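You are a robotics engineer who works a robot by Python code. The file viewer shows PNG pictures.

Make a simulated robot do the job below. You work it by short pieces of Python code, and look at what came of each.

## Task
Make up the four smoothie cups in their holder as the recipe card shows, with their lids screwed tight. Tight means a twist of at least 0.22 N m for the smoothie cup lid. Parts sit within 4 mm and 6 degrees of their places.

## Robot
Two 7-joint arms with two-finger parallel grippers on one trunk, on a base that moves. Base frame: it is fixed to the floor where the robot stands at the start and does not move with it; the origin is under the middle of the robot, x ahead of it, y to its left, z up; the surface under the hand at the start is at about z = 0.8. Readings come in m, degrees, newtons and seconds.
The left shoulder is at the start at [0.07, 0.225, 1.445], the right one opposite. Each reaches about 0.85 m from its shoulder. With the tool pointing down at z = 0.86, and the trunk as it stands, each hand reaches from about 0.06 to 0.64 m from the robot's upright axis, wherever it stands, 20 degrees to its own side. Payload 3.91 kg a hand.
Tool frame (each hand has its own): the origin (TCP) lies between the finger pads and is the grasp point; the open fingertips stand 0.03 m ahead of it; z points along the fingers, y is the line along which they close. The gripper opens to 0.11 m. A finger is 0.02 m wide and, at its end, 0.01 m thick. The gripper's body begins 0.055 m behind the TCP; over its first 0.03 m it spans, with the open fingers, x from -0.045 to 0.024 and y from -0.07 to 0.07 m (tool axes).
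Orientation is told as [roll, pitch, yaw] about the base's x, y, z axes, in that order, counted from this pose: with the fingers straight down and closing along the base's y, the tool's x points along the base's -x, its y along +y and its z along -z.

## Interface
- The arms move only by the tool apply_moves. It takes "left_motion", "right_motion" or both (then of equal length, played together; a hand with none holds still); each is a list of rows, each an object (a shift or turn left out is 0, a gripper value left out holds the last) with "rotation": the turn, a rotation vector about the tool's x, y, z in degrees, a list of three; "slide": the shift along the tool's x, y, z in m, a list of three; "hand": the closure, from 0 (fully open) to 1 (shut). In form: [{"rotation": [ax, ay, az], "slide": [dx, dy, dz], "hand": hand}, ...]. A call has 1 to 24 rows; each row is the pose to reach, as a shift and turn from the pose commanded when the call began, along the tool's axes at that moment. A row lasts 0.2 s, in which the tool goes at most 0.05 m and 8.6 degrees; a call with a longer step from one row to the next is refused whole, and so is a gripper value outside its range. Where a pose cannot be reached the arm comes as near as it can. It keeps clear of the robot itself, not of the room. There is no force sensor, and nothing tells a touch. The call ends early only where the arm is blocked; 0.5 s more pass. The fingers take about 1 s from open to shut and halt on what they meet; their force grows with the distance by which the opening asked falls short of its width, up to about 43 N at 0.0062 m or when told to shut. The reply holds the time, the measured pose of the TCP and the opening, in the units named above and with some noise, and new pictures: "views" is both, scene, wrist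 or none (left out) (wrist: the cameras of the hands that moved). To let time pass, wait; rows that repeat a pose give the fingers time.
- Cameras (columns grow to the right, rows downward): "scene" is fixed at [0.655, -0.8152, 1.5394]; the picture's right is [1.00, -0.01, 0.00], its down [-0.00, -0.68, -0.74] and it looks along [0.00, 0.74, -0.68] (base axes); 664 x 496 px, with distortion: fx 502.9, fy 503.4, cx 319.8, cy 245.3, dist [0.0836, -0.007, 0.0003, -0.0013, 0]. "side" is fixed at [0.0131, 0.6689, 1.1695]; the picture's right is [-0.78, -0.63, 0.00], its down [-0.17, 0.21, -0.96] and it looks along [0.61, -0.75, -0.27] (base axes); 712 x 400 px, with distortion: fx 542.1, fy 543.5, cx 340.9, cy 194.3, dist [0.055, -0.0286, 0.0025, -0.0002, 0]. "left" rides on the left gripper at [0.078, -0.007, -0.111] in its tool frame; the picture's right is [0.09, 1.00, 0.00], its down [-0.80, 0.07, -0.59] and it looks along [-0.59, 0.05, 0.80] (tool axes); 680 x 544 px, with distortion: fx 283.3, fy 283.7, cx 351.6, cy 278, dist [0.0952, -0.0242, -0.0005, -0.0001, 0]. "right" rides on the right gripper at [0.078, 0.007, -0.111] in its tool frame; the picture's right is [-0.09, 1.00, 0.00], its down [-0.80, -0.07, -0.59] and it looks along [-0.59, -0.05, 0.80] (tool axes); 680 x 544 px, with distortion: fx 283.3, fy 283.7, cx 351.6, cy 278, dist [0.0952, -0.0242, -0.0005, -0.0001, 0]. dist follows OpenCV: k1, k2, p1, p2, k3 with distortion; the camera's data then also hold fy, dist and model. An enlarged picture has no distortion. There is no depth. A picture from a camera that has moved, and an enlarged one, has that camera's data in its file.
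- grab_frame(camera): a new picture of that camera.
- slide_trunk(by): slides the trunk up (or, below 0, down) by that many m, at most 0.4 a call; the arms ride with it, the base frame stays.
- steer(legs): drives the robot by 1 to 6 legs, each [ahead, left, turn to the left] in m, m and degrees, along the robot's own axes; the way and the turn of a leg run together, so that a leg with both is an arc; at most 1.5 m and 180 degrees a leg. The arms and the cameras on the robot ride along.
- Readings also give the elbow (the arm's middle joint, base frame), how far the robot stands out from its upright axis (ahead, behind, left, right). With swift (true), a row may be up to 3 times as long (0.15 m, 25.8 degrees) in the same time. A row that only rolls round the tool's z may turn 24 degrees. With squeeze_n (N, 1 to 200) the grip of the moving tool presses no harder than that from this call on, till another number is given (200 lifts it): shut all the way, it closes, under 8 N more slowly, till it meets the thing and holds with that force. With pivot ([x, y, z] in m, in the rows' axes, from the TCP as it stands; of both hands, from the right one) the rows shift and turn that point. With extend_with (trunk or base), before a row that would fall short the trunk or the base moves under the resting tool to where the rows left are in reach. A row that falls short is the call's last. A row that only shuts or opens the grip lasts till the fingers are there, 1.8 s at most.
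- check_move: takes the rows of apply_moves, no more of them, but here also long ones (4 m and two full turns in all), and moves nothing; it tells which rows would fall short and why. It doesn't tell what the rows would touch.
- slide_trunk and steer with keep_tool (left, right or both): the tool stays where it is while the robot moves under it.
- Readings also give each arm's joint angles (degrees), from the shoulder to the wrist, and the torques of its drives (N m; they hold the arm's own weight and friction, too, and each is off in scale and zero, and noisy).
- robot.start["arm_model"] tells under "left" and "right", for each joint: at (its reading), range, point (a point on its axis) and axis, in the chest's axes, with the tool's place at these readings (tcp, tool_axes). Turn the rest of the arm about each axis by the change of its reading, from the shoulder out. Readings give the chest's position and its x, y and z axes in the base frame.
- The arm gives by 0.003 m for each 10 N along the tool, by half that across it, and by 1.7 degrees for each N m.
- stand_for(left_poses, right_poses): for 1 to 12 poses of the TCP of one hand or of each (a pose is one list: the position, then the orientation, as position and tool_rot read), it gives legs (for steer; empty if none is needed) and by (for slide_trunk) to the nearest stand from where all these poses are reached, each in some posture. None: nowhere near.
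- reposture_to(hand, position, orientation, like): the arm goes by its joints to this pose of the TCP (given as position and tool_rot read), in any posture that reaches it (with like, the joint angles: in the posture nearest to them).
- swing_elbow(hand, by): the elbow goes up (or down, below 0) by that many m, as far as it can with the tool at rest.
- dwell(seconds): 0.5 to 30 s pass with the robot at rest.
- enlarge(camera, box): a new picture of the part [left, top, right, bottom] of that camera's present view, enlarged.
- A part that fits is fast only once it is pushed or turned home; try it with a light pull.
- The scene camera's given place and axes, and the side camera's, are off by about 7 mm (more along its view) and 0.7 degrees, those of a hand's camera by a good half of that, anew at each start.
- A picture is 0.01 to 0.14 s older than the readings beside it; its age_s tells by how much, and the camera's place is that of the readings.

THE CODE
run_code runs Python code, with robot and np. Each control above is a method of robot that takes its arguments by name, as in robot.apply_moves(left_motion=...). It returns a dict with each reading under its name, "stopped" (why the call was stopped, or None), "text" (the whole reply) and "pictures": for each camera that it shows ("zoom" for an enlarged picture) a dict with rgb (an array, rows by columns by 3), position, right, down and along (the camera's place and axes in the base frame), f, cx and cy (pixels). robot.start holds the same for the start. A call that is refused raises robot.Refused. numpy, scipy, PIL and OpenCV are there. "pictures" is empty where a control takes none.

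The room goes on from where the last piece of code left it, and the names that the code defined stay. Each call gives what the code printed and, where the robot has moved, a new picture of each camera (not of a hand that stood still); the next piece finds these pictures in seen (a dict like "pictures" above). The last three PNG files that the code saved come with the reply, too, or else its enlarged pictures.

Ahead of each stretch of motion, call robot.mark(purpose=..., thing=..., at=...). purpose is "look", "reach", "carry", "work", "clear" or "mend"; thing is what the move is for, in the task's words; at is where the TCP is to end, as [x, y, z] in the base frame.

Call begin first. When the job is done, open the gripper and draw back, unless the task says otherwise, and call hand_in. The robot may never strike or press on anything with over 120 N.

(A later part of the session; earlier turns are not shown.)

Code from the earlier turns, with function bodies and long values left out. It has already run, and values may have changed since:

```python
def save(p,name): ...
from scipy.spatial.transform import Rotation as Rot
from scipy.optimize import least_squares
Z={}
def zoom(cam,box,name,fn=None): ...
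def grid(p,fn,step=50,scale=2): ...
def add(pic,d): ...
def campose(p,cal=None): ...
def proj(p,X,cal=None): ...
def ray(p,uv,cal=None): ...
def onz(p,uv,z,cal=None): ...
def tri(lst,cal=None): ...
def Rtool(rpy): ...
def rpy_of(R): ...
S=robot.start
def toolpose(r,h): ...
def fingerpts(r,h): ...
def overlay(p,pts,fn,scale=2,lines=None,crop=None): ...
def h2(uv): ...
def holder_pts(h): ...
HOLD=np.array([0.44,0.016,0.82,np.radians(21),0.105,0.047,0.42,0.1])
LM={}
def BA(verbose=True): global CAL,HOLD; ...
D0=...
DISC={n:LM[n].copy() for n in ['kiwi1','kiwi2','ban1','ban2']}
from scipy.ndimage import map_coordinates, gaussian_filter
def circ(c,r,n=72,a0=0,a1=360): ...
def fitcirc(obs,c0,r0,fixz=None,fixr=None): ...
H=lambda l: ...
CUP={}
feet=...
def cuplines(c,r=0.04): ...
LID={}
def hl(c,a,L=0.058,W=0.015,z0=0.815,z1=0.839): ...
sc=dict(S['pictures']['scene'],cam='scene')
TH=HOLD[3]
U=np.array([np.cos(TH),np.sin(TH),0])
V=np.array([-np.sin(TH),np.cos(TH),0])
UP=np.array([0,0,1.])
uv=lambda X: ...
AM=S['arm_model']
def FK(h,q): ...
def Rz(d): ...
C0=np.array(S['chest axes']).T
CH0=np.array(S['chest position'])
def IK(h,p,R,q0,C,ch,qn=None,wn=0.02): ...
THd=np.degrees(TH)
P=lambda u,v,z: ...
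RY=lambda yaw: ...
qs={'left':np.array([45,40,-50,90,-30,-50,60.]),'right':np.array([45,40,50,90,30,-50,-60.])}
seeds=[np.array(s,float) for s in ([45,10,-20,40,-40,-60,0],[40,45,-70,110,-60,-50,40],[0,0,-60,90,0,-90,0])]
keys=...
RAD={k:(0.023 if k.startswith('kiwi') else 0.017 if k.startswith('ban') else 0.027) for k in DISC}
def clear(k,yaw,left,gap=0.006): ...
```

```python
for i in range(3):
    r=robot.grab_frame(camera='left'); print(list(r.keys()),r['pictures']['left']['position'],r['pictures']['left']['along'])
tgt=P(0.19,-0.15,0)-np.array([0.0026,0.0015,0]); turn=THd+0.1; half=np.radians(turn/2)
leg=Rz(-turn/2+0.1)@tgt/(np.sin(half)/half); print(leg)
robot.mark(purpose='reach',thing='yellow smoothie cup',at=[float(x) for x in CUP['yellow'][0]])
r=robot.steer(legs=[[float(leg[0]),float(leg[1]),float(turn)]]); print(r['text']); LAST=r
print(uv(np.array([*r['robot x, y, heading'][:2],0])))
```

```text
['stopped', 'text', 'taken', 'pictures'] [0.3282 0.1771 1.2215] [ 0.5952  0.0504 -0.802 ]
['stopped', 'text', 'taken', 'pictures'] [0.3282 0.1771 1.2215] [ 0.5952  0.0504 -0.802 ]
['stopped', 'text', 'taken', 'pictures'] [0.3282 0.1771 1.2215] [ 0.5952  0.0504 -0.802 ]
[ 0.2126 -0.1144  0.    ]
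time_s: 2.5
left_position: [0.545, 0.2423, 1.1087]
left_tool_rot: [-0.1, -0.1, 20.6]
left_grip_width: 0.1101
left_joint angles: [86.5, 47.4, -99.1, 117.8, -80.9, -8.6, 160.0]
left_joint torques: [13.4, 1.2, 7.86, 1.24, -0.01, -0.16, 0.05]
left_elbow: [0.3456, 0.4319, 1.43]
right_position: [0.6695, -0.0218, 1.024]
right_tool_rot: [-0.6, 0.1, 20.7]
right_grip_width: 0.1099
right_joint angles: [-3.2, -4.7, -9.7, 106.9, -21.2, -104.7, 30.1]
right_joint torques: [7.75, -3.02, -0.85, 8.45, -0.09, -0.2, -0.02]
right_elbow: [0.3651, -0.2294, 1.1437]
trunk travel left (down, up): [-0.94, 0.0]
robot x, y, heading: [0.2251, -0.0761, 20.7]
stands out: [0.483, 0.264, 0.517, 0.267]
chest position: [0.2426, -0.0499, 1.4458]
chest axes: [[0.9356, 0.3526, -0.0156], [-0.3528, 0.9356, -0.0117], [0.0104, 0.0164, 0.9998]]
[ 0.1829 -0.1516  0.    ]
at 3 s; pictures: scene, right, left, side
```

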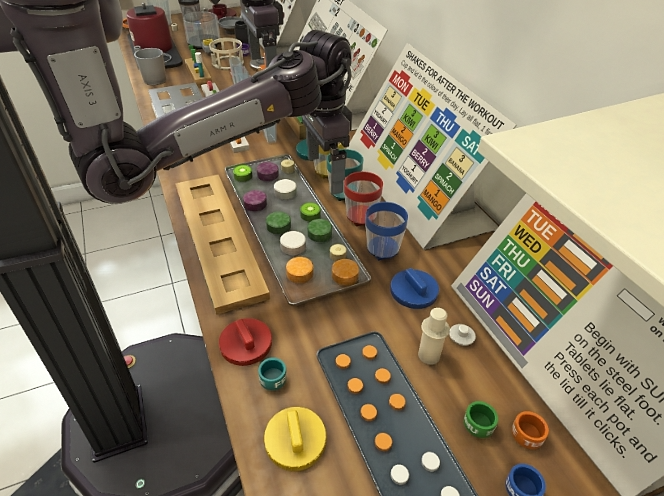

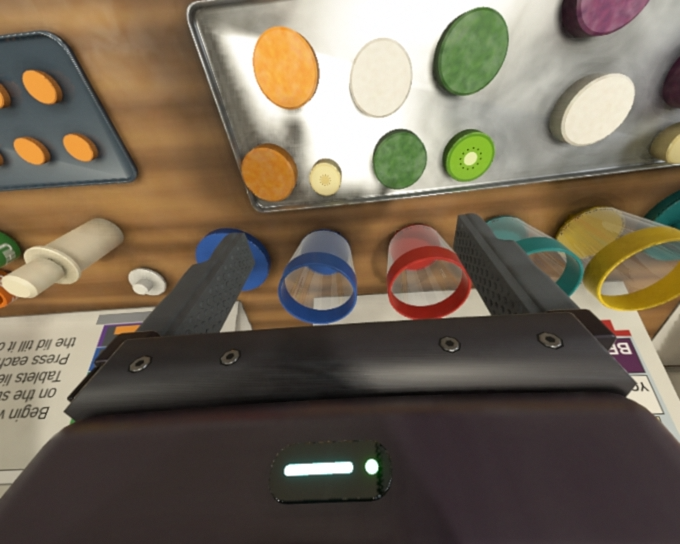

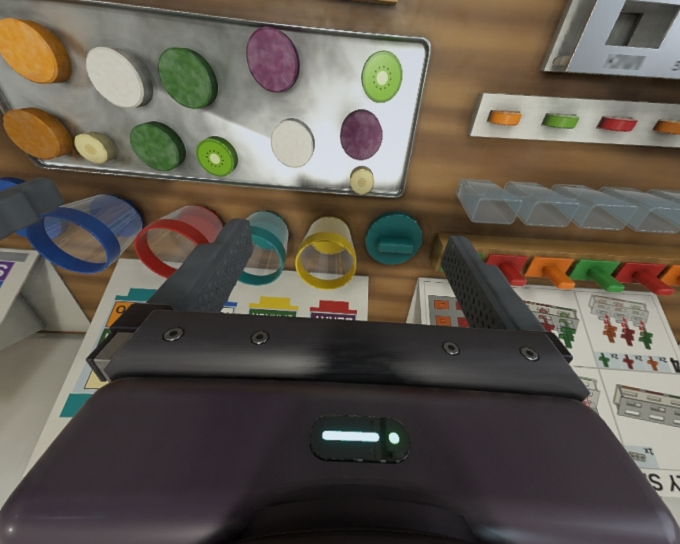

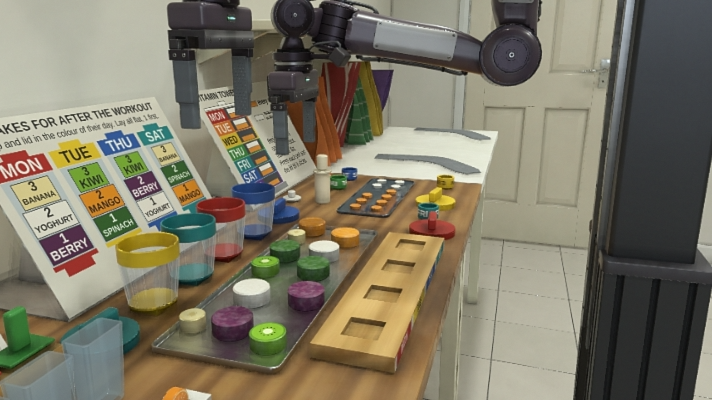

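```python
R1=LAST
ML=[circ(v[0],v[1]) for v in CUP.values()]+[circ(DISC[k]-[0,0,0.001],RAD[k]) for k in DISC]+[circ(v[0],v[1]) for v in LID.values()]
zoom('left',[180,30,430,300],'l1'); overlay(Z['l1'],list(DISC.values()),'a.png',lines=ML)
zoom('right',[230,110,510,330],'r1'); overlay(Z['r1'],list(DISC.values()),'b.png',lines=ML)
zoom('side',[160,40,330,160],'sd_f1'); overlay(Z['sd_f1'],list(fingerpts(R1,'left').values())+list(fingerpts(R1,'right').values()),'c.png')
```

```text
at 3 s; pictures: a.png, b.png, c.png
```

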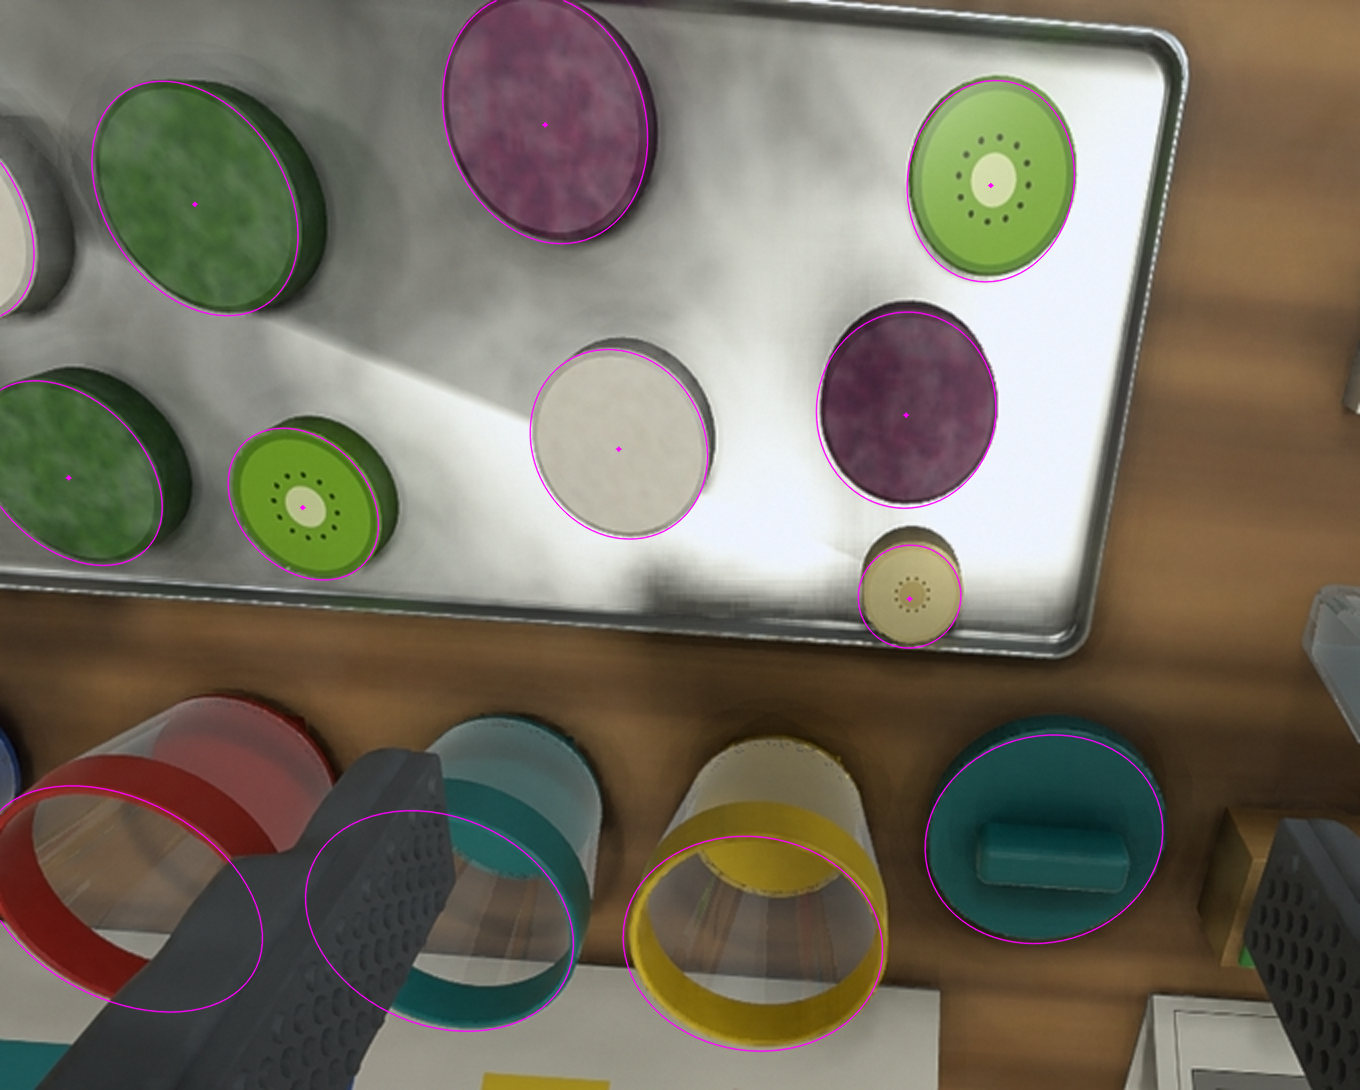

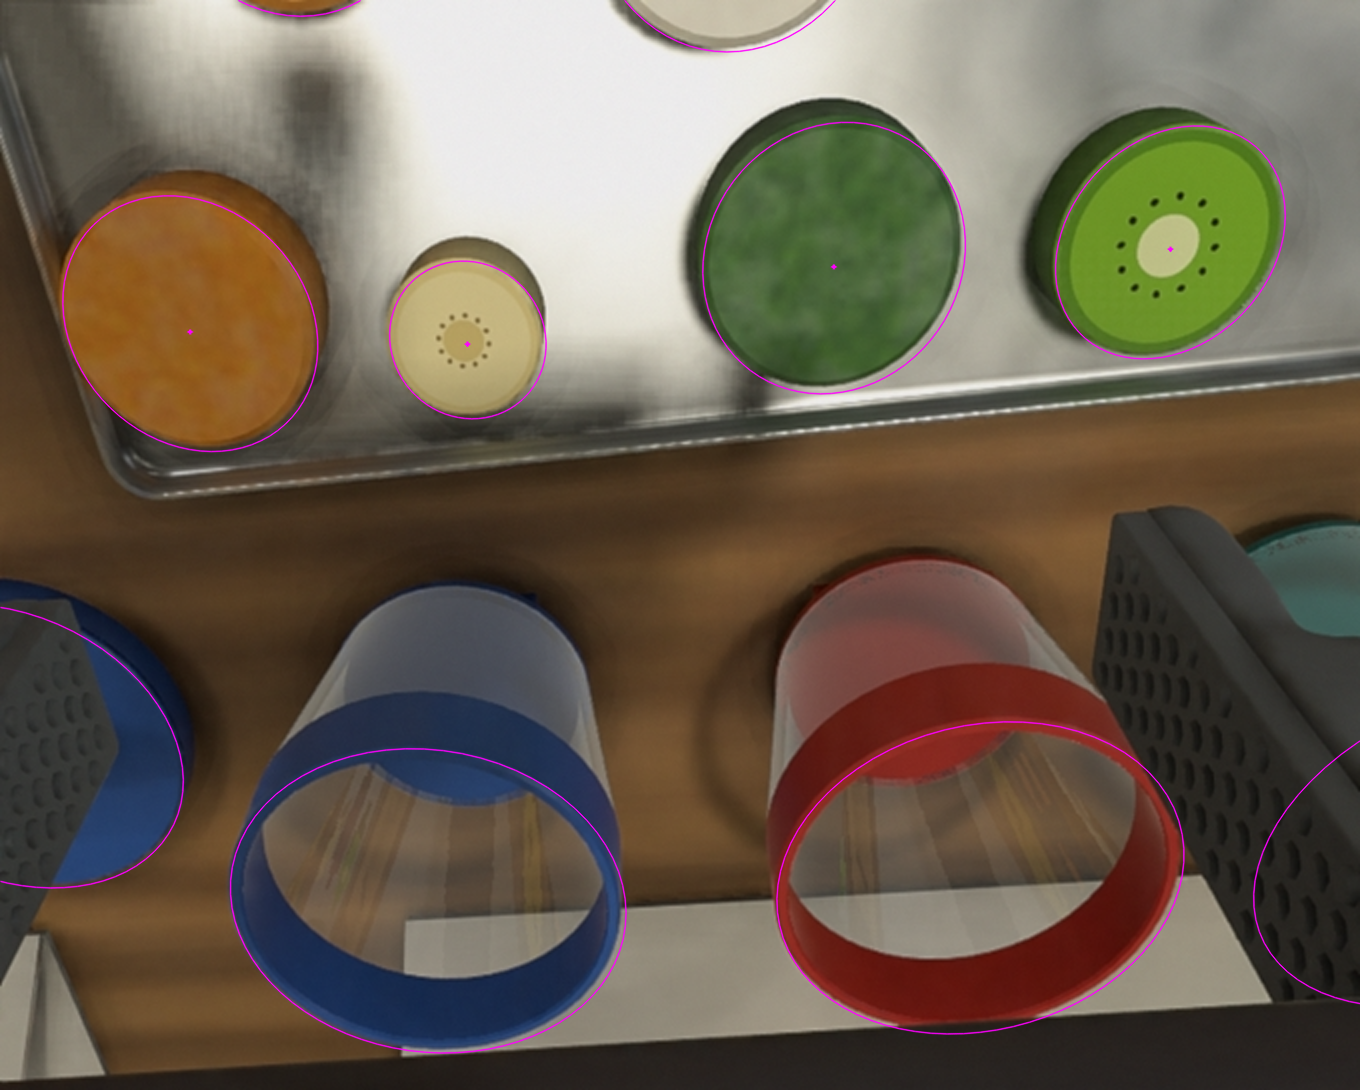

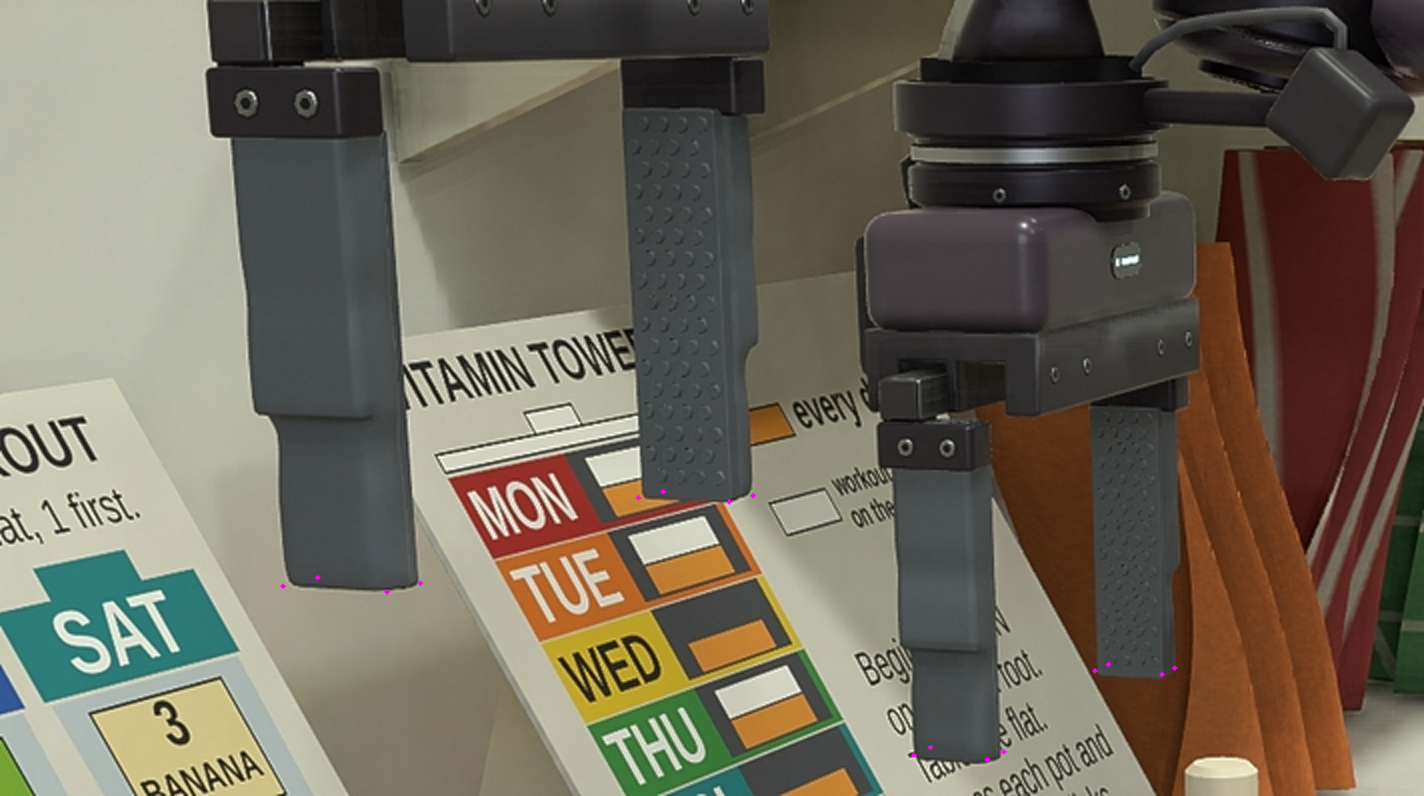

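```python
add('l1',{'kiwi1':h2((994,179)),'ban1':h2((912,594)),'kiwi2':h2((306,506))})
add('r1',{'ban2':h2((464,340)),'kiwi2':h2((1168,245))})
BA()
for n in ['kiwi1','kiwi2','ban1','ban2']: DISC[n]=LM[n].copy()
for n,l in D0.items(): DISC[n]=tri(l)
def snap(p,c,r,n=60,w=4,a0=0,a1=360):
    g=gaussian_filter(np.asarray(p['rgb']).astype(float),(0.8,0.8,0)); C=proj(p,circ(c,r,n+1,a0,a1)); out=[]
    C2=proj(p,circ(c,r*1.02,n+1,a0,a1))
    for i in range(n):
        t=C[i+1]-C[i-1 if i else 0]; nn=np.array([t[1],-t[0]]); nn/=np.linalg.norm(nn)
        s=np.arange(-w,w+.01,0.25); Q=C[i]+s[:,None]*nn
        if Q.min()<2 or Q[:,0].max()>g.shape[1]-3 or Q[:,1].max()>g.shape[0]-3: continue
        vals=np.stack([map_coordinates(g[...,k],[Q[:,1],Q[:,0]],order=1) for k in range(3)],1)
        d=np.linalg.norm(np.gradient(vals,axis=0),axis=1); j=d.argmax()
        if 0<j<len(s)-1 and d[j]>1.5: out.append(Q[j])
    return out
CUP['yellow']=fitcirc([('sc_c1',H([(289,200),(672,195),(481,97),(481,298)])),('sd_c1',H([(338,280),(771,243),(600,189),(520,337)])),('l1',H([(628,935),(886,950),(765,1047)]))],CUP['yellow'][0],0.042)
CUP['teal']=fitcirc([('sc_c1',H([(461,435),(867,432),(665,318),(665,546)])),('sd_c1',H([(643,128),(1023,100),(870,56),(800,176)])),('l1',H([(470,1028),(576,945)]))],CUP['teal'][0],0.042)
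CUP['red']=fitcirc([('sc_c2',H([(307,180),(694,185),(500,65),(500,292)])),('sd_c2',H([(415,232),(787,212),(630,168),(580,273)])),('r1',H([(775,900),(1180,855),(1000,720)]))],CUP['red'][0],0.042)
CUP['blue']=fitcirc([('sc_c2',H([(521,500),(943,505),(725,365),(735,632)])),('sd_c2',H([(680,106),(1012,92),(850,57),(830,141)])),('r1',H([(232,885),(621,910),(440,1047)]))],CUP['blue'][0],0.042)
TH=HOLD[3]; THd=np.degrees(TH); U=np.array([np.cos(TH),np.sin(TH),0]); V=np.array([-np.sin(TH),np.cos(TH),0])
print()
for k,v in CUP.items(): print(k,uv(v[0]),v[1:])
for k in DISC: print(k,uv(DISC[k]))
POCK={'red':LM['P0C'].copy(),'yellow':LM['P1C'].copy(),'blue':LM['P2C'].copy(),'teal':LM['P3C'].copy()}
for k in POCK: print(k,uv(POCK[k]))
# ---- motion helpers: state is [u,v,z,yaw (to the table), opening]
CMD={h:list(toolpose(LAST,h)) for h in('left','right')}
def yaw_of(R): return rpy_of(R)[2]-THd
ST={h:np.array([*uv(CMD[h][0]),yaw_of(CMD[h][1]),0.11]) for h in CMD}
TILT={h:np.zeros(2) for h in CMD}
def RT(h,yaw): return Rot.from_rotvec(np.radians(TILT[h][0])*U+np.radians(TILT[h][1])*V).as_matrix()@RY(yaw)
def dense(W,rad):
    W=np.array(W,float); L=lambda a,b:max(np.linalg.norm((b-a)[:3]),abs(b[3]-a[3])*0.047/8.2,1e-9)
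    out=[W[0]]
    for i in range(1,len(W)-1):
        r=rad[i-1] if np.ndim(rad) else rad
        la,lb=L(W[i-1],W[i]),L(W[i],W[i+1]); ra=min(r,la*(0.5 if i>1 else 0.95)); rb=min(r,lb*(0.5 if i<len(W)-2 else 0.95))
        A=W[i]+(W[i-1]-W[i])*ra/la; B=W[i]+(W[i+1]-W[i])*rb/lb
        out+=list(np.linspace(out[-1],A,40)[1:]); out+=[(1-t)**2*A+2*t*(1-t)*W[i]+t*t*B for t in np.linspace(0,1,40)[1:]]
    out+=list(np.linspace(out[-1],W[-1],60)[1:]); return np.array(out)
def plan(h,W,rad=0.04,vmax=0.044,wmax=7.9,acc=0.4,dec=0.22,start=None):
    D=dense([ST[h] if start is None else start]+[list(w) for w in W],rad); d=np.diff(D,axis=0)
    ds=np.maximum(np.maximum(np.linalg.norm(d[:,:3],axis=1)/vmax,np.abs(d[:,3])/wmax),1e-7); s=np.r_[0,np.cumsum(ds)]
    sg=np.linspace(0,s[-1],2001); sm=(sg[1:]+sg[:-1])/2
    v=np.minimum(1,np.minimum(np.sqrt(2*acc*sm),np.sqrt(2*dec*(s[-1]-sm)))); t=np.r_[0,np.cumsum(np.diff(sg)/v)]
    n=max(1,int(np.ceil(t[-1]))); si=np.interp(np.arange(1,n+1)*t[-1]/n,t,sg)
    return np.stack([np.interp(si,s,D[:,k]) for k in range(5)],1)
def rows_of(h,T,sethand=True):
    p0,Rc=CMD[h]; rows=[]; prev=np.zeros(3)
    for s in T:
        p=P(*s[:3]); rv=Rot.from_matrix(Rc.T@RT(h,s[3])).as_rotvec(degrees=True)
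        n=np.linalg.norm(rv)
        if n>1e-6: rv=min([rv,rv-360*rv/n,rv+360*rv/n],key=lambda x:np.linalg.norm(x-prev))
        prev=rv
        rows.append({'rotation':[float(x) for x in rv],'slide':[float(x) for x in Rc.T@(p-p0)],'hand':float(np.clip(1-s[4]/0.11,0,1))})
    return rows
HIST=[]
def report(r,h):
    p,R=toolpose(r,h); e=uv(p)-ST[h][:3]; er=Rot.from_matrix(R@CMD[h][1].T).as_rotvec(degrees=True)
    print(h,'t',r['time_s'],'uvz',uv(p),'err mm',np.round(e*1000,1),'rot err',np.round(uv(er),1),'w',r[h+'_grip_width'],'q',r[h+'_joint angles'],'tau',r[h+'_joint torques'],'trunk',r['trunk travel left (down, up)'],'STOPPED '+str(r['stopped']) if r['stopped'] else '')
def run(T,squeeze=None,verbose=True):
    global LAST
    T={h:np.atleast_2d(np.array(t,float)) for h,t in T.items()}; n=max(len(t) for t in T.values())
    T={h:np.vstack([t]+[t[-1:]]*(n-len(t))) for h,t in T.items()}
    for i in range(0,n,24):
        kw={h+'_motion':rows_of(h,t[i:i+24]) for h,t in T.items()}
        if squeeze is not None: kw['squeeze_n']=squeeze
        r=robot.apply_moves(**kw); LAST=r; HIST.append(r)
        for h,t in T.items():
            ST[h]=t[i:i+24][-1].copy(); CMD[h]=[P(*ST[h][:3]),RT(h,ST[h][3])]
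        bad=r['stopped'] or any(np.linalg.norm(toolpose(r,h)[0]-CMD[h][0])>0.012 for h in T)
        if verbose or bad:
            for h in T: report(r,h)
        if bad: print(r['text']); raise RuntimeError('move fell short')
    return r
def chk(h,W):
    r=robot.check_move(**{h+'_motion':rows_of(h,np.array(W,float))}); print(r['text'])
def mark(purpose,thing,s): robot.mark(purpose=purpose,thing=thing,at=[float(x) for x in P(*s[:3])])
cu={k:uv(v[0]) for k,v in CUP.items()}; pk={k:uv(v) for k,v in POCK.items()}
W=lambda xy,z,yaw,w=0.11:[xy[0],xy[1],z,yaw,w]
chk('right',[W(cu['blue'],0.97,90),W(cu['blue'],0.905,90),W(cu['blue'],0.96,90),W(pk['blue'],0.96,90),W(pk['blue'],0.917,90),W(pk['blue'],0.98,90),W(cu['teal'],0.97,90),W(cu['teal'],0.905,90),W(cu['teal'],0.96,90),W(pk['teal'],0.96,90),W(pk['teal'],0.917,90)])
```

```text
rms 0.7946236341953353
scene [-1.0662 -0.0608 11.8449] [0.0211 0.0788 0.2557] sd [1.8154 1.4522 1.7037]
side [ 2.41   -1.2608  8.6131] [0.049  0.0114 0.0472] sd [1.0387 0.9485 1.109 ]
left [ 1.0991 -1.3719 -2.2692] [ 0.211  -0.0922 -0.0631] sd [0.4486 0.4898 0.5991]
right [ 0.5939 -1.4136  4.3029] [ 0.0452 -0.2866  0.0406] sd [0.6322 0.54   0.6587]
holder [0.4391 0.0154 0.8212 0.3663 0.1039 0.0472 0.4179 0.104 ] 20.986364569392236 sd [0.0004 0.0004 0.0004 0.0012 0.0001 0.0001 0.0006 0.0003]
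l_f [ 1.6 -0.5]; l_f [ 2.2 -0.9]; l_f [1.  0.7]; l_f [-0.6 -0.1]; r_f [ 2.9 -1.8]; r_f [ 4.9 -0.5]; r_f [-3.2  0.1]; r_f [-4.1  1.6]; sc_f [-0.1  1.7]; sc_f [-1.   1.3]; sc_f [-2.9  0.7]; sc_f [-2.9  0.2]; sd_fl [-2.8 -5. ]; sd_fl [-1.9 -4.9]; sd_fl [ 2.3 -3.7]; sd_fl [-2.8 -3.8]; sd_fr [-0.9 -0.4]; sd_fr [ 0.7 -0.2]; sd_fr [3.7 0.7]; sd_fr [-1.1  1.4]; 
yellow [0.7341 0.0071 0.8981] (np.float64(0.04189084131475052), np.float64(0.9066797438015687))
teal [ 0.7341 -0.0931  0.8981] (np.float64(0.04199416226763858), np.float64(0.8403009164269796))
red [ 0.7342 -0.1929  0.8985] (np.float64(0.0417845660357965), np.float64(0.5194284524330245))
blue [ 0.7304 -0.3089  0.8984] (np.float64(0.04195295897735821), np.float64(0.5366032586568293))
kiwi1 [0.5262 0.0603 0.8234]
kiwi2 [ 0.6285 -0.1446  0.8235]
ban1 [0.6407 0.0497 0.8234]
ban2 [ 0.6342 -0.2927  0.8234]
berA [0.585  0.0426 0.8273]
berB [ 0.5229 -0.0601  0.8268]
yogA [ 0.602  -0.0439  0.8263]
yogB [ 0.5566 -0.2315  0.827 ]
spiA [ 0.5488 -0.1574  0.8268]
spiB [ 0.6246 -0.214   0.8268]
manA [ 0.543  -0.3114  0.827 ]
manB [ 0.6252 -0.3504  0.827 ]
red [0.4155 0.013  0.8212]
yellow [ 0.4155 -0.0909  0.8212]
blue [ 0.4155 -0.1948  0.8212]
teal [ 0.4155 -0.2987  0.8212]
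right hand would fall short: row 1, 2, 3, 4, 5, 6, 7, 8, 9, 10, 11 (row 1: the arm would meet the robot's body; short by 0.134 m and 90.0 degrees; another posture of the arm reaches the last pose; with extend_with the robot looks for a place from which the rows are in reach)
at 3 s; pictures: scene, side
```

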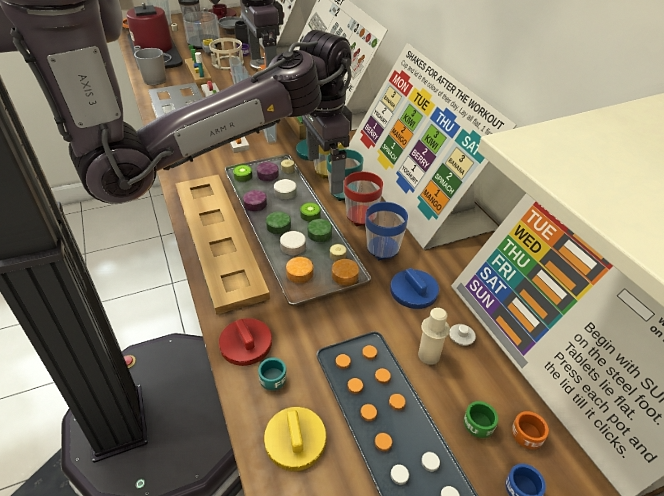

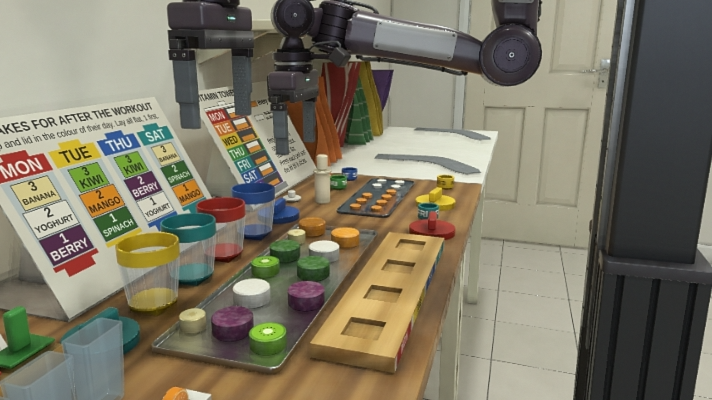

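```python
s=ST['right']; print(s,ST['left'])
chk('right',[W(cu['blue'],0.97,0)])
chk('right',[W(s,s[2],20)])
chk('right',[W(s,s[2],-20)])
chk('right',[W(s,s[2]-0.04,0)])
chk('right',[W(cu['blue'],0.97,0),W(cu['blue'],0.97,90),W(cu['blue'],0.905,90)])
chk('right',[W(cu['blue'],0.97,-90),W(cu['blue'],0.905,-90)])
chk('left',[W(cu['yellow'],0.97,-90),W(cu['yellow'],0.905,-90),W(cu['yellow'],0.96,-90),W(pk['yellow'],0.96,-90),W(pk['yellow'],0.917,-90),W(pk['yellow'],0.98,-90)])
```

```text
[ 0.6173 -0.2601  1.024  -0.2864  0.11  ] [ 0.5956  0.031   1.1087 -0.3864  0.11  ]
every row is in reach
right hand would fall short: row 1 (row 1: the arm would meet the robot's body; short by 0.0 m and 20.0 degrees; another posture of the arm reaches the last pose; with extend_with the robot looks for a place from which the rows are in reach)
every row is in reach
every row is in reach
every row is in reach
every row is in reach
every row is in reach
at 3 s; pictures: scene, side
```

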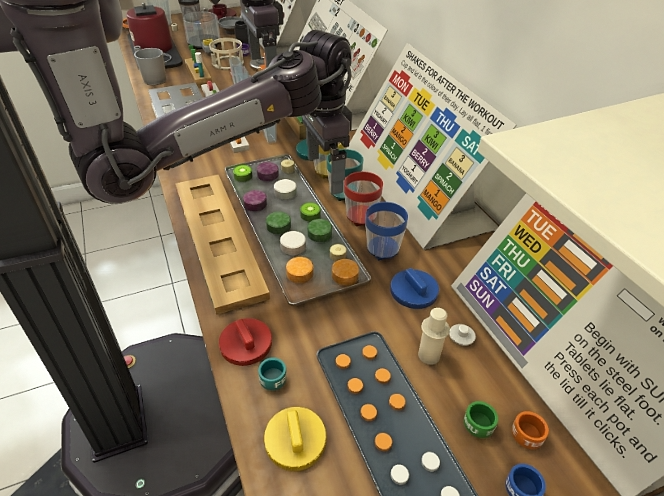

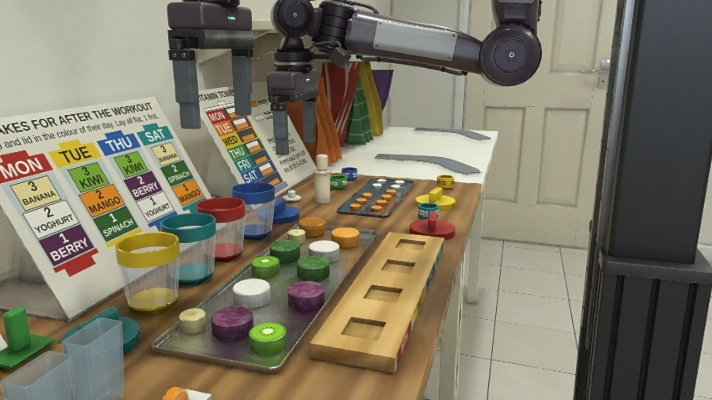

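```python
pre=[W([0.68,-0.287],0.99,5),W(cu['blue'],0.96,90)]
chk('right',pre+[W(cu['blue'],0.905,90),W(cu['blue'],0.96,90),W(pk['blue'],0.96,90),W(pk['blue'],0.917,90),W(pk['blue'],0.97,90),W(cu['teal'],0.96,90),W(cu['teal'],0.905,90),W(cu['teal'],0.96,90),W(pk['teal'],0.96,90),W(pk['teal'],0.917,90)])
chk('right',[W(cu['blue'],0.96,-90),W(cu['blue'],0.905,-90),W(cu['blue'],0.96,-90),W(pk['blue'],0.96,-90),W(pk['blue'],0.917,-90),W(pk['blue'],0.97,-90),W(cu['teal'],0.96,-90),W(cu['teal'],0.905,-90),W(cu['teal'],0.96,-90),W(pk['teal'],0.96,-90),W(pk['teal'],0.917,-90)])
chk('right',pre+[W(cu['blue'],0.905,90),W(cu['blue'],0.96,90),W(pk['blue'],0.96,90),W(pk['blue'],0.917,90),W(pk['blue'],0.97,90),W(cu['red'],0.96,90),W(cu['red'],0.905,90)])
```

```text
right hand would fall short: row 2, 3, 5, 8, 9, 10, 11 (row 2: the arm would meet the robot's body; short by 0.048 m and 65.0 degrees; another posture of the arm reaches the last pose; with extend_with the robot looks for a place from which the rows are in reach)
right hand would fall short: row 7, 8, 9, 10 (row 7: the arm would meet the robot's body; short by 0.091 m and 0.0 degrees; another posture of the arm reaches the last pose; with extend_with the robot looks for a place from which the rows are in reach)
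right hand would fall short: row 2, 3, 5 (row 2: the arm would meet the robot's body; short by 0.048 m and 65.0 degrees; another posture of the arm reaches the last pose; with extend_with the robot looks for a place from which the rows are in reach)
at 3 s; pictures: scene, side
```

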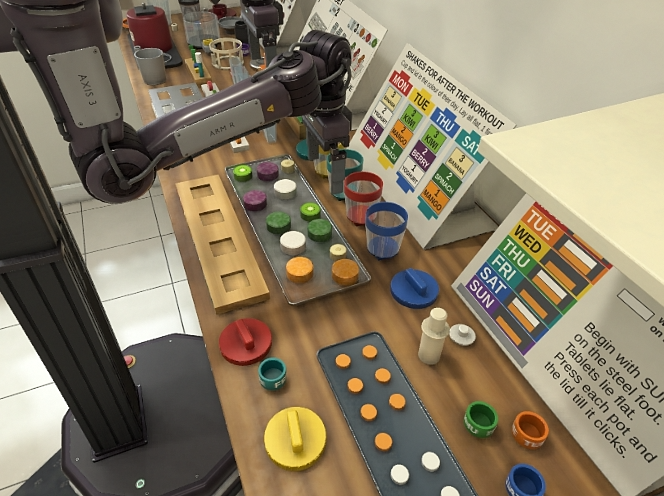

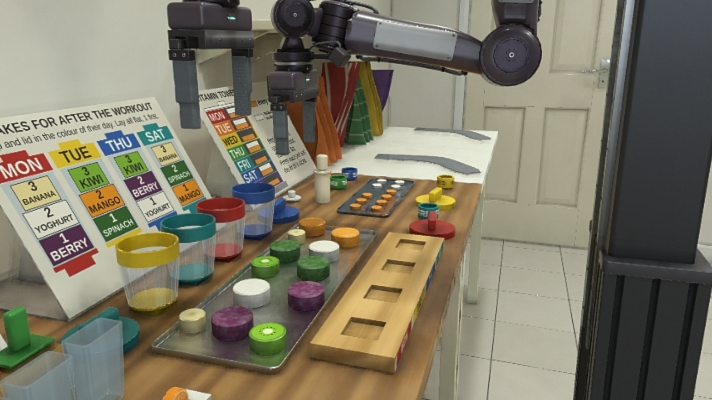

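```python
def chest(): return np.array(LAST['chest axes']).T,np.array(LAST['chest position'])
C,ch=chest()
for h in('left','right'):
    p,R,pts,ax=FK(h,LAST[h+'_joint angles']); print(h,uv(C@p+ch),uv(np.array(LAST[h+'_position'])))
def best(h,u,v,z,yaw,dz=0):
    C,ch=chest(); sol=[IK(h,P(u,v,z),RY(yaw),s,C,ch+[0,0,dz]) for s in seeds]; q,e,m=max(sol,key=lambda s:s[2][:6].min()-10*s[1]); return np.round(q).astype(int),round(e,1),round(m[:6].min())
for dz in(0,-0.04):
    print('L red',best('left',*cu['red'][:2],0.905,-90,dz),'R teal',best('right',*cu['teal'][:2],0.905,-90,dz))
    print('L manA',best('left',*uv(DISC['manA'])[:2],0.847,-90,dz),'R berB',best('right',*uv(DISC['berB'])[:2],0.847,0,dz),'R kiwi2',best('right',*uv(DISC['kiwi2'])[:2],0.844,0,dz),'L spiA',best('left',*uv(DISC['spiA'])[:2],0.847,-45,dz))
chk('left',[W(cu['teal'],0.97,-90),W(cu['teal'],0.905,-90)])
chk('left',[W(cu['teal'],0.97,-90),W(cu['red'],0.97,-90),W(cu['red'],0.905,-90)])
```

```text
left [0.5783 0.0185 1.1156] [0.5956 0.031  1.1087]
right [ 0.6024 -0.2722  1.0267] [ 0.6173 -0.2601  1.024 ]
L red (array([ 45, -15, -32,  21, -30, -64, -29]), np.float64(0.0), 8) R teal (array([ 43, -21, -25,  20,  -7, -67, 128]), np.float64(0.0), 2)
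L manA (array([ 24, -18, -57,  39, -25, -65,  -8]), np.float64(0.0), 5) R berB (array([ 19,  -4, -58,  59, -39, -68,  94]), np.float64(0.0), 19) R kiwi2 (array([ 29,   0, -49,  48, -46, -60,  87]), np.float64(0.0), 23) L spiA (array([ 21,   8, -56,  67, -53, -62,  59]), np.float64(0.0), 31)
L red (array([ 46, -12, -33,  30, -47, -68, -13]), np.float64(0.0), 11) R teal (array([ 37, -17, -26,  38, -12, -78, 132]), np.float64(0.0), 6)
L manA (array([ 23, -16, -55,  50, -36, -73,   1]), np.float64(0.0), 7) R berB (array([ 14,  -4, -51,  69, -43, -77,  92]), np.float64(0.0), 19) R kiwi2 (array([ 25,   0, -40,  58, -52, -70,  88]), np.float64(0.0), 23) L spiA (array([  9,   4, -39,  78, -50, -78,  43]), np.float64(0.0), 27)
every row is in reach
left hand would fall short: row 3 (row 3: the arm would meet the robot's body; short by 0.03 m and 0.0 degrees; another posture of the arm reaches the last pose; with extend_with the robot looks for a place from which the rows are in reach)
at 3 s; pictures: scene, side
```

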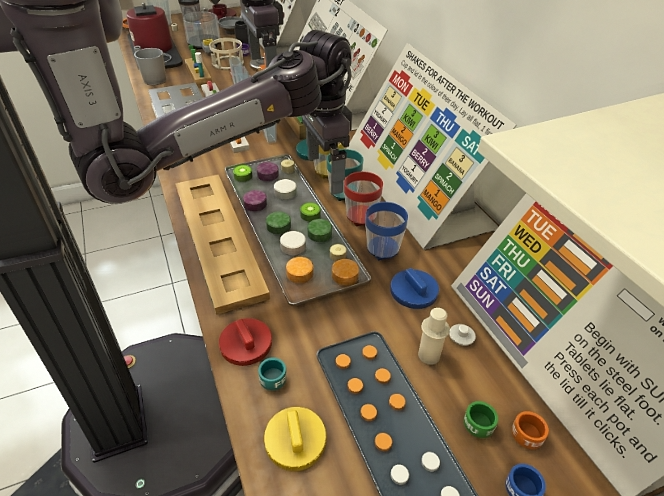

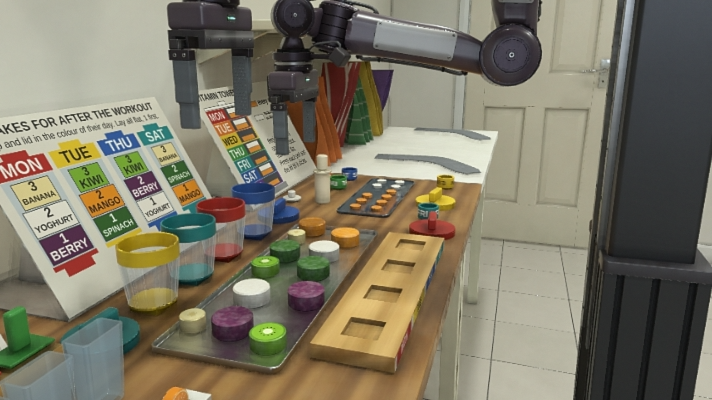

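```python
for k,l in feet.items():
    out=[]
    for pic,uvv in l:
        X=onz(Z[pic],h2(uvv),0.801); d=X-CUP[k][0]; out.append((np.hypot(*d[:2]).round(4),round((np.degrees(np.arctan2(d[1],d[0]))-45)%90-THd,1)))
    print(k,out)
h='right'
T=plan(h,[W(cu['blue'],0.965,-88),W(cu['blue'],0.905,-88)],rad=0.03)
print(len(T)); chk(h,T)
mark('reach','blue smoothie cup',T[-1]); r=run({h:T})
zoom('right',[150,130,550,400],'r2'); overlay(Z['r2'],[toolpose(r,h)[0]],'a.png',lines=[circ(CUP['blue'][0],0.042)])
zoom('scene',[345,170,425,265],'s2'); overlay(Z['s2'],list(fingerpts(r,h).values()),'b.png',lines=[circ(CUP['blue'][0],0.042)])
```

```text
yellow [(np.float64(0.0333), np.float64(1.6)), (np.float64(0.0332), np.float64(-0.0)), (np.float64(0.0314), np.float64(3.0))]
teal [(np.float64(0.0325), np.float64(1.4)), (np.float64(0.0329), np.float64(0.8)), (np.float64(0.0339), np.float64(-0.1))]
red [(np.float64(0.0328), np.float64(0.8)), (np.float64(0.0343), np.float64(-1.1))]
blue [(np.float64(0.0322), np.float64(3.1)), (np.float64(0.0322), np.float64(-0.4)), (np.float64(0.034), np.float64(1.2))]
16
every row is in reach
right t 6.9 uvz [ 0.727  -0.3108  0.9055] err mm [-3.4 -1.9  0.5] rot err [-0.3 -0.1 -0.1] w 0.1099 q [16.7, -4.6, -6.5, 66.1, 15.8, -81.9, 79.6] tau [13.5, -2.27, -0.09, 8.23, -0.12, 0.03, -0.05] trunk [-0.94, 0.0]
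at 7 s; pictures: scene, right, side, a.png, b.png
```

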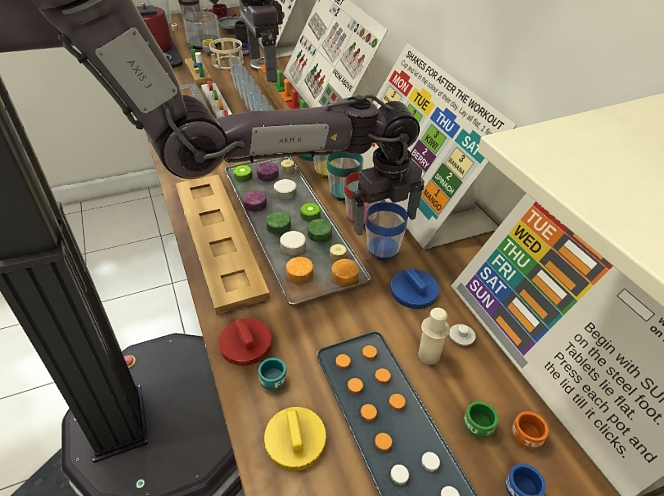

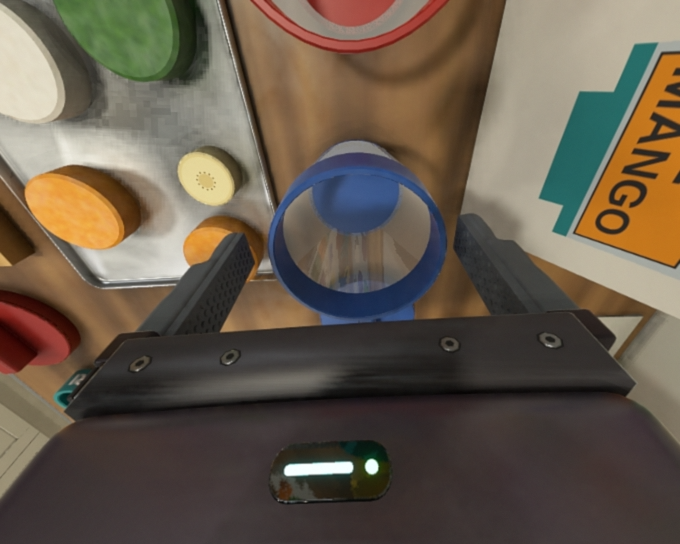

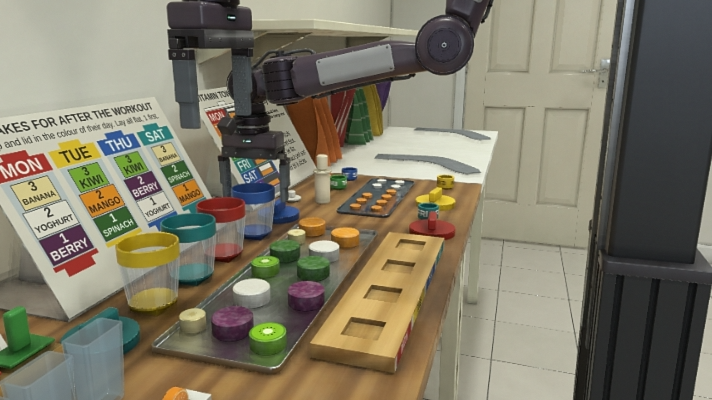

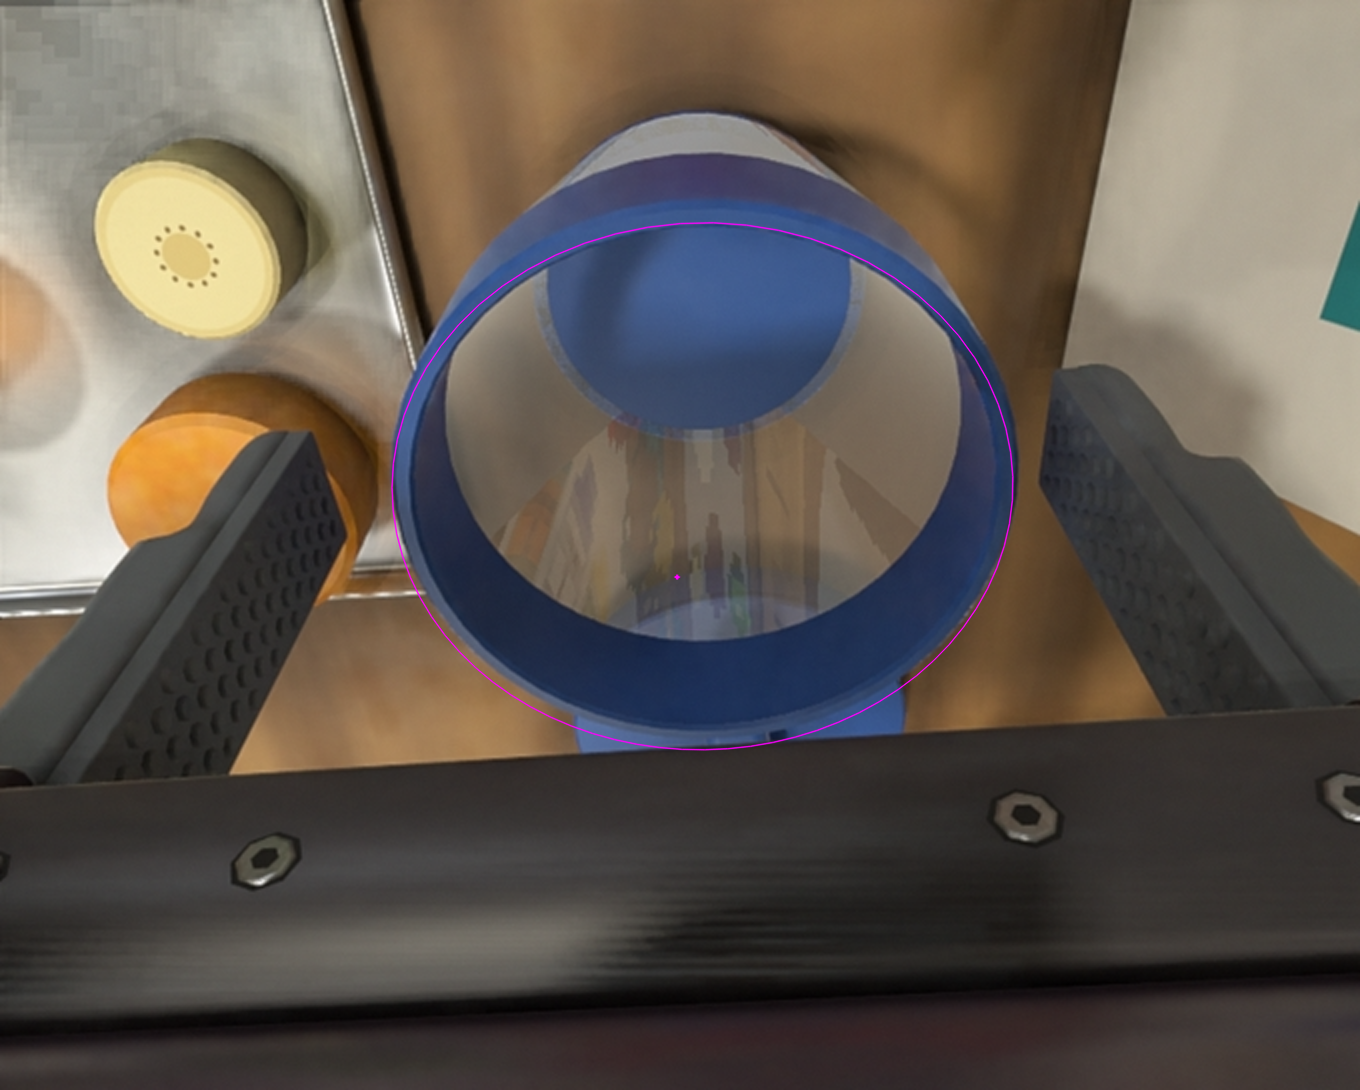

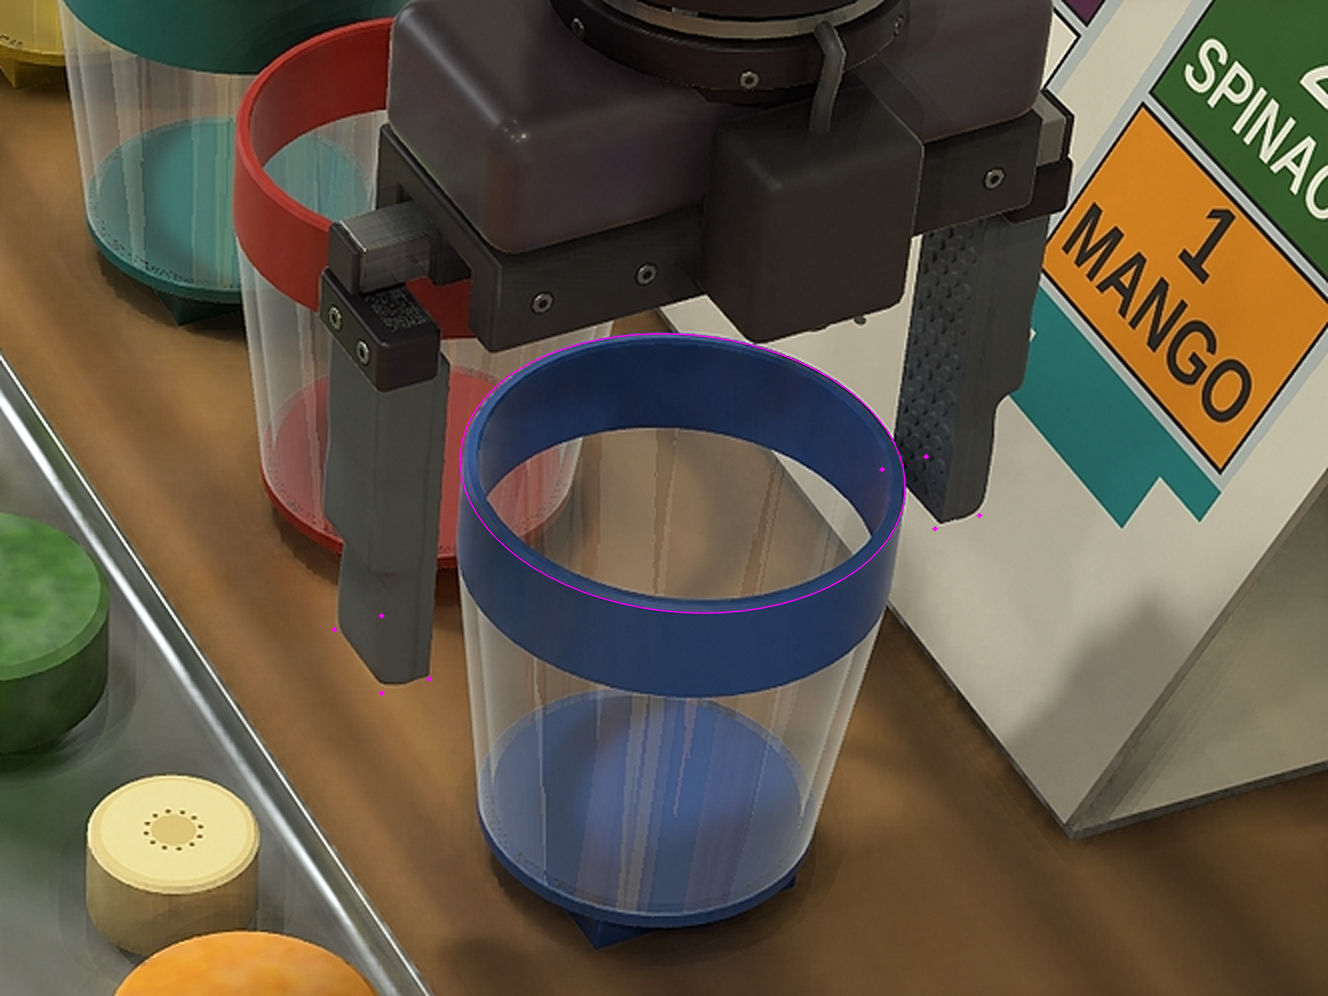

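```python
def rel(r,pic,h):
    p,R=toolpose(r,h); t,Rc=campose(dict(pic,cam=h),{h:np.zeros(6)}); return R.T@(t-p),R.T@Rc
for r_,pic,h in[(S,Z['r_f'],'right'),(R1,Z['r1'],'right'),(LAST,Z['r2'],'right'),(LAST,seen['right'],'right'),(S,Z['l_f'],'left'),(R1,Z['l1'],'left')]:
    a,B=rel(r_,pic,h); print(h,a*1000,B[:,0],B[:,2],pic['position'])
print(LAST['text'])
C,ch=chest()
for h in('left','right'):
    p,R,pts,ax=FK(h,LAST[h+'_joint angles']); print(h,uv(C@p+ch),uv(np.array(LAST[h+'_position'])))
c,rr,e=fitcirc([('r2',H([(395,480),(1018,460),(705,200),(700,740),(470,300),(935,285),(480,660)]))],CUP['blue'][0],0.042,fixr=0.042); print(uv(c),e)
print(uv(onz(Z['r2'],h2((186,256)),0.8234)),uv(DISC['ban2']))
```

```text
right [  77.3278    6.6621 -111.5759] [-0.0844  0.9964 -0.0036] [-0.5932 -0.0473  0.8037] [ 0.3538 -0.0977  1.1341]
right [  77.6408    7.4771 -110.449 ] [-0.0888  0.996   0.0015] [-0.5912 -0.0539  0.8047] [ 0.594  -0.0411  1.1345]
right [  78.7507    8.1997 -112.4997] [-0.0861  0.9963  0.0015] [-0.5917 -0.0524  0.8045] [0.7666 0.0464 1.0176]
right [  78.7507    8.1997 -112.4997] [-0.0861  0.9963  0.0015] [-0.5917 -0.0524  0.8045] [0.7666 0.0464 1.0176]
left [  77.8141   -6.8957 -112.0971] [ 0.0868  0.9962 -0.0003] [-0.591   0.0518  0.805 ] [0.3282 0.1771 1.2215]
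left [  79.4892   -5.2851 -112.5299] [0.0898 0.996  0.0011] [-0.5919  0.0525  0.8043] [0.4722 0.2095 1.2211]
time_s: 6.9
left_position: [0.5437, 0.2438, 1.1101]
left_tool_rot: [-0.1, -0.2, 20.7]
left_grip_width: 0.1101
left_joint angles: [86.5, 47.8, -99.1, 118.0, -80.9, -8.7, 159.8]
left_joint torques: [13.41, 0.51, 7.89, 0.92, 0.01, -0.03, -0.02]
left_elbow: [0.3443, 0.4308, 1.4315]
right_position: [0.7901, -0.0298, 0.9055]
right_tool_rot: [0.1, -0.3, -67.1]
right_grip_width: 0.1099
right_joint angles: [16.7, -4.6, -6.5, 66.1, 15.8, -81.9, 79.6]
right_joint torques: [13.5, -2.27, -0.09, 8.23, -0.12, 0.03, -0.05]
right_elbow: [0.4608, -0.1966, 1.1615]
right joints allow a turn about the tool's z of: [40.0, -360.0]
trunk travel left (down, up): [-0.94, 0.0]
robot x, y, heading: [0.2251, -0.0761, 20.7]
stands out: [0.614, 0.264, 0.518, 0.267]
chest position: [0.2425, -0.0507, 1.4453]
chest axes: [[0.9356, 0.3529, -0.0151], [-0.353, 0.9355, -0.0119], [0.0099, 0.0165, 0.9998]]
left [0.5777 0.0198 1.1154] [0.5949 0.0329 1.1101]
right [ 0.7157 -0.3227  0.9106] [ 0.727  -0.3108  0.9055]
[ 0.7312 -0.3069  0.8981] 0.6871095590466045
[ 0.6341 -0.2901  0.8234] [ 0.6342 -0.2927  0.8234]
at 7 s; pictures: none, as the robot has not moved
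```

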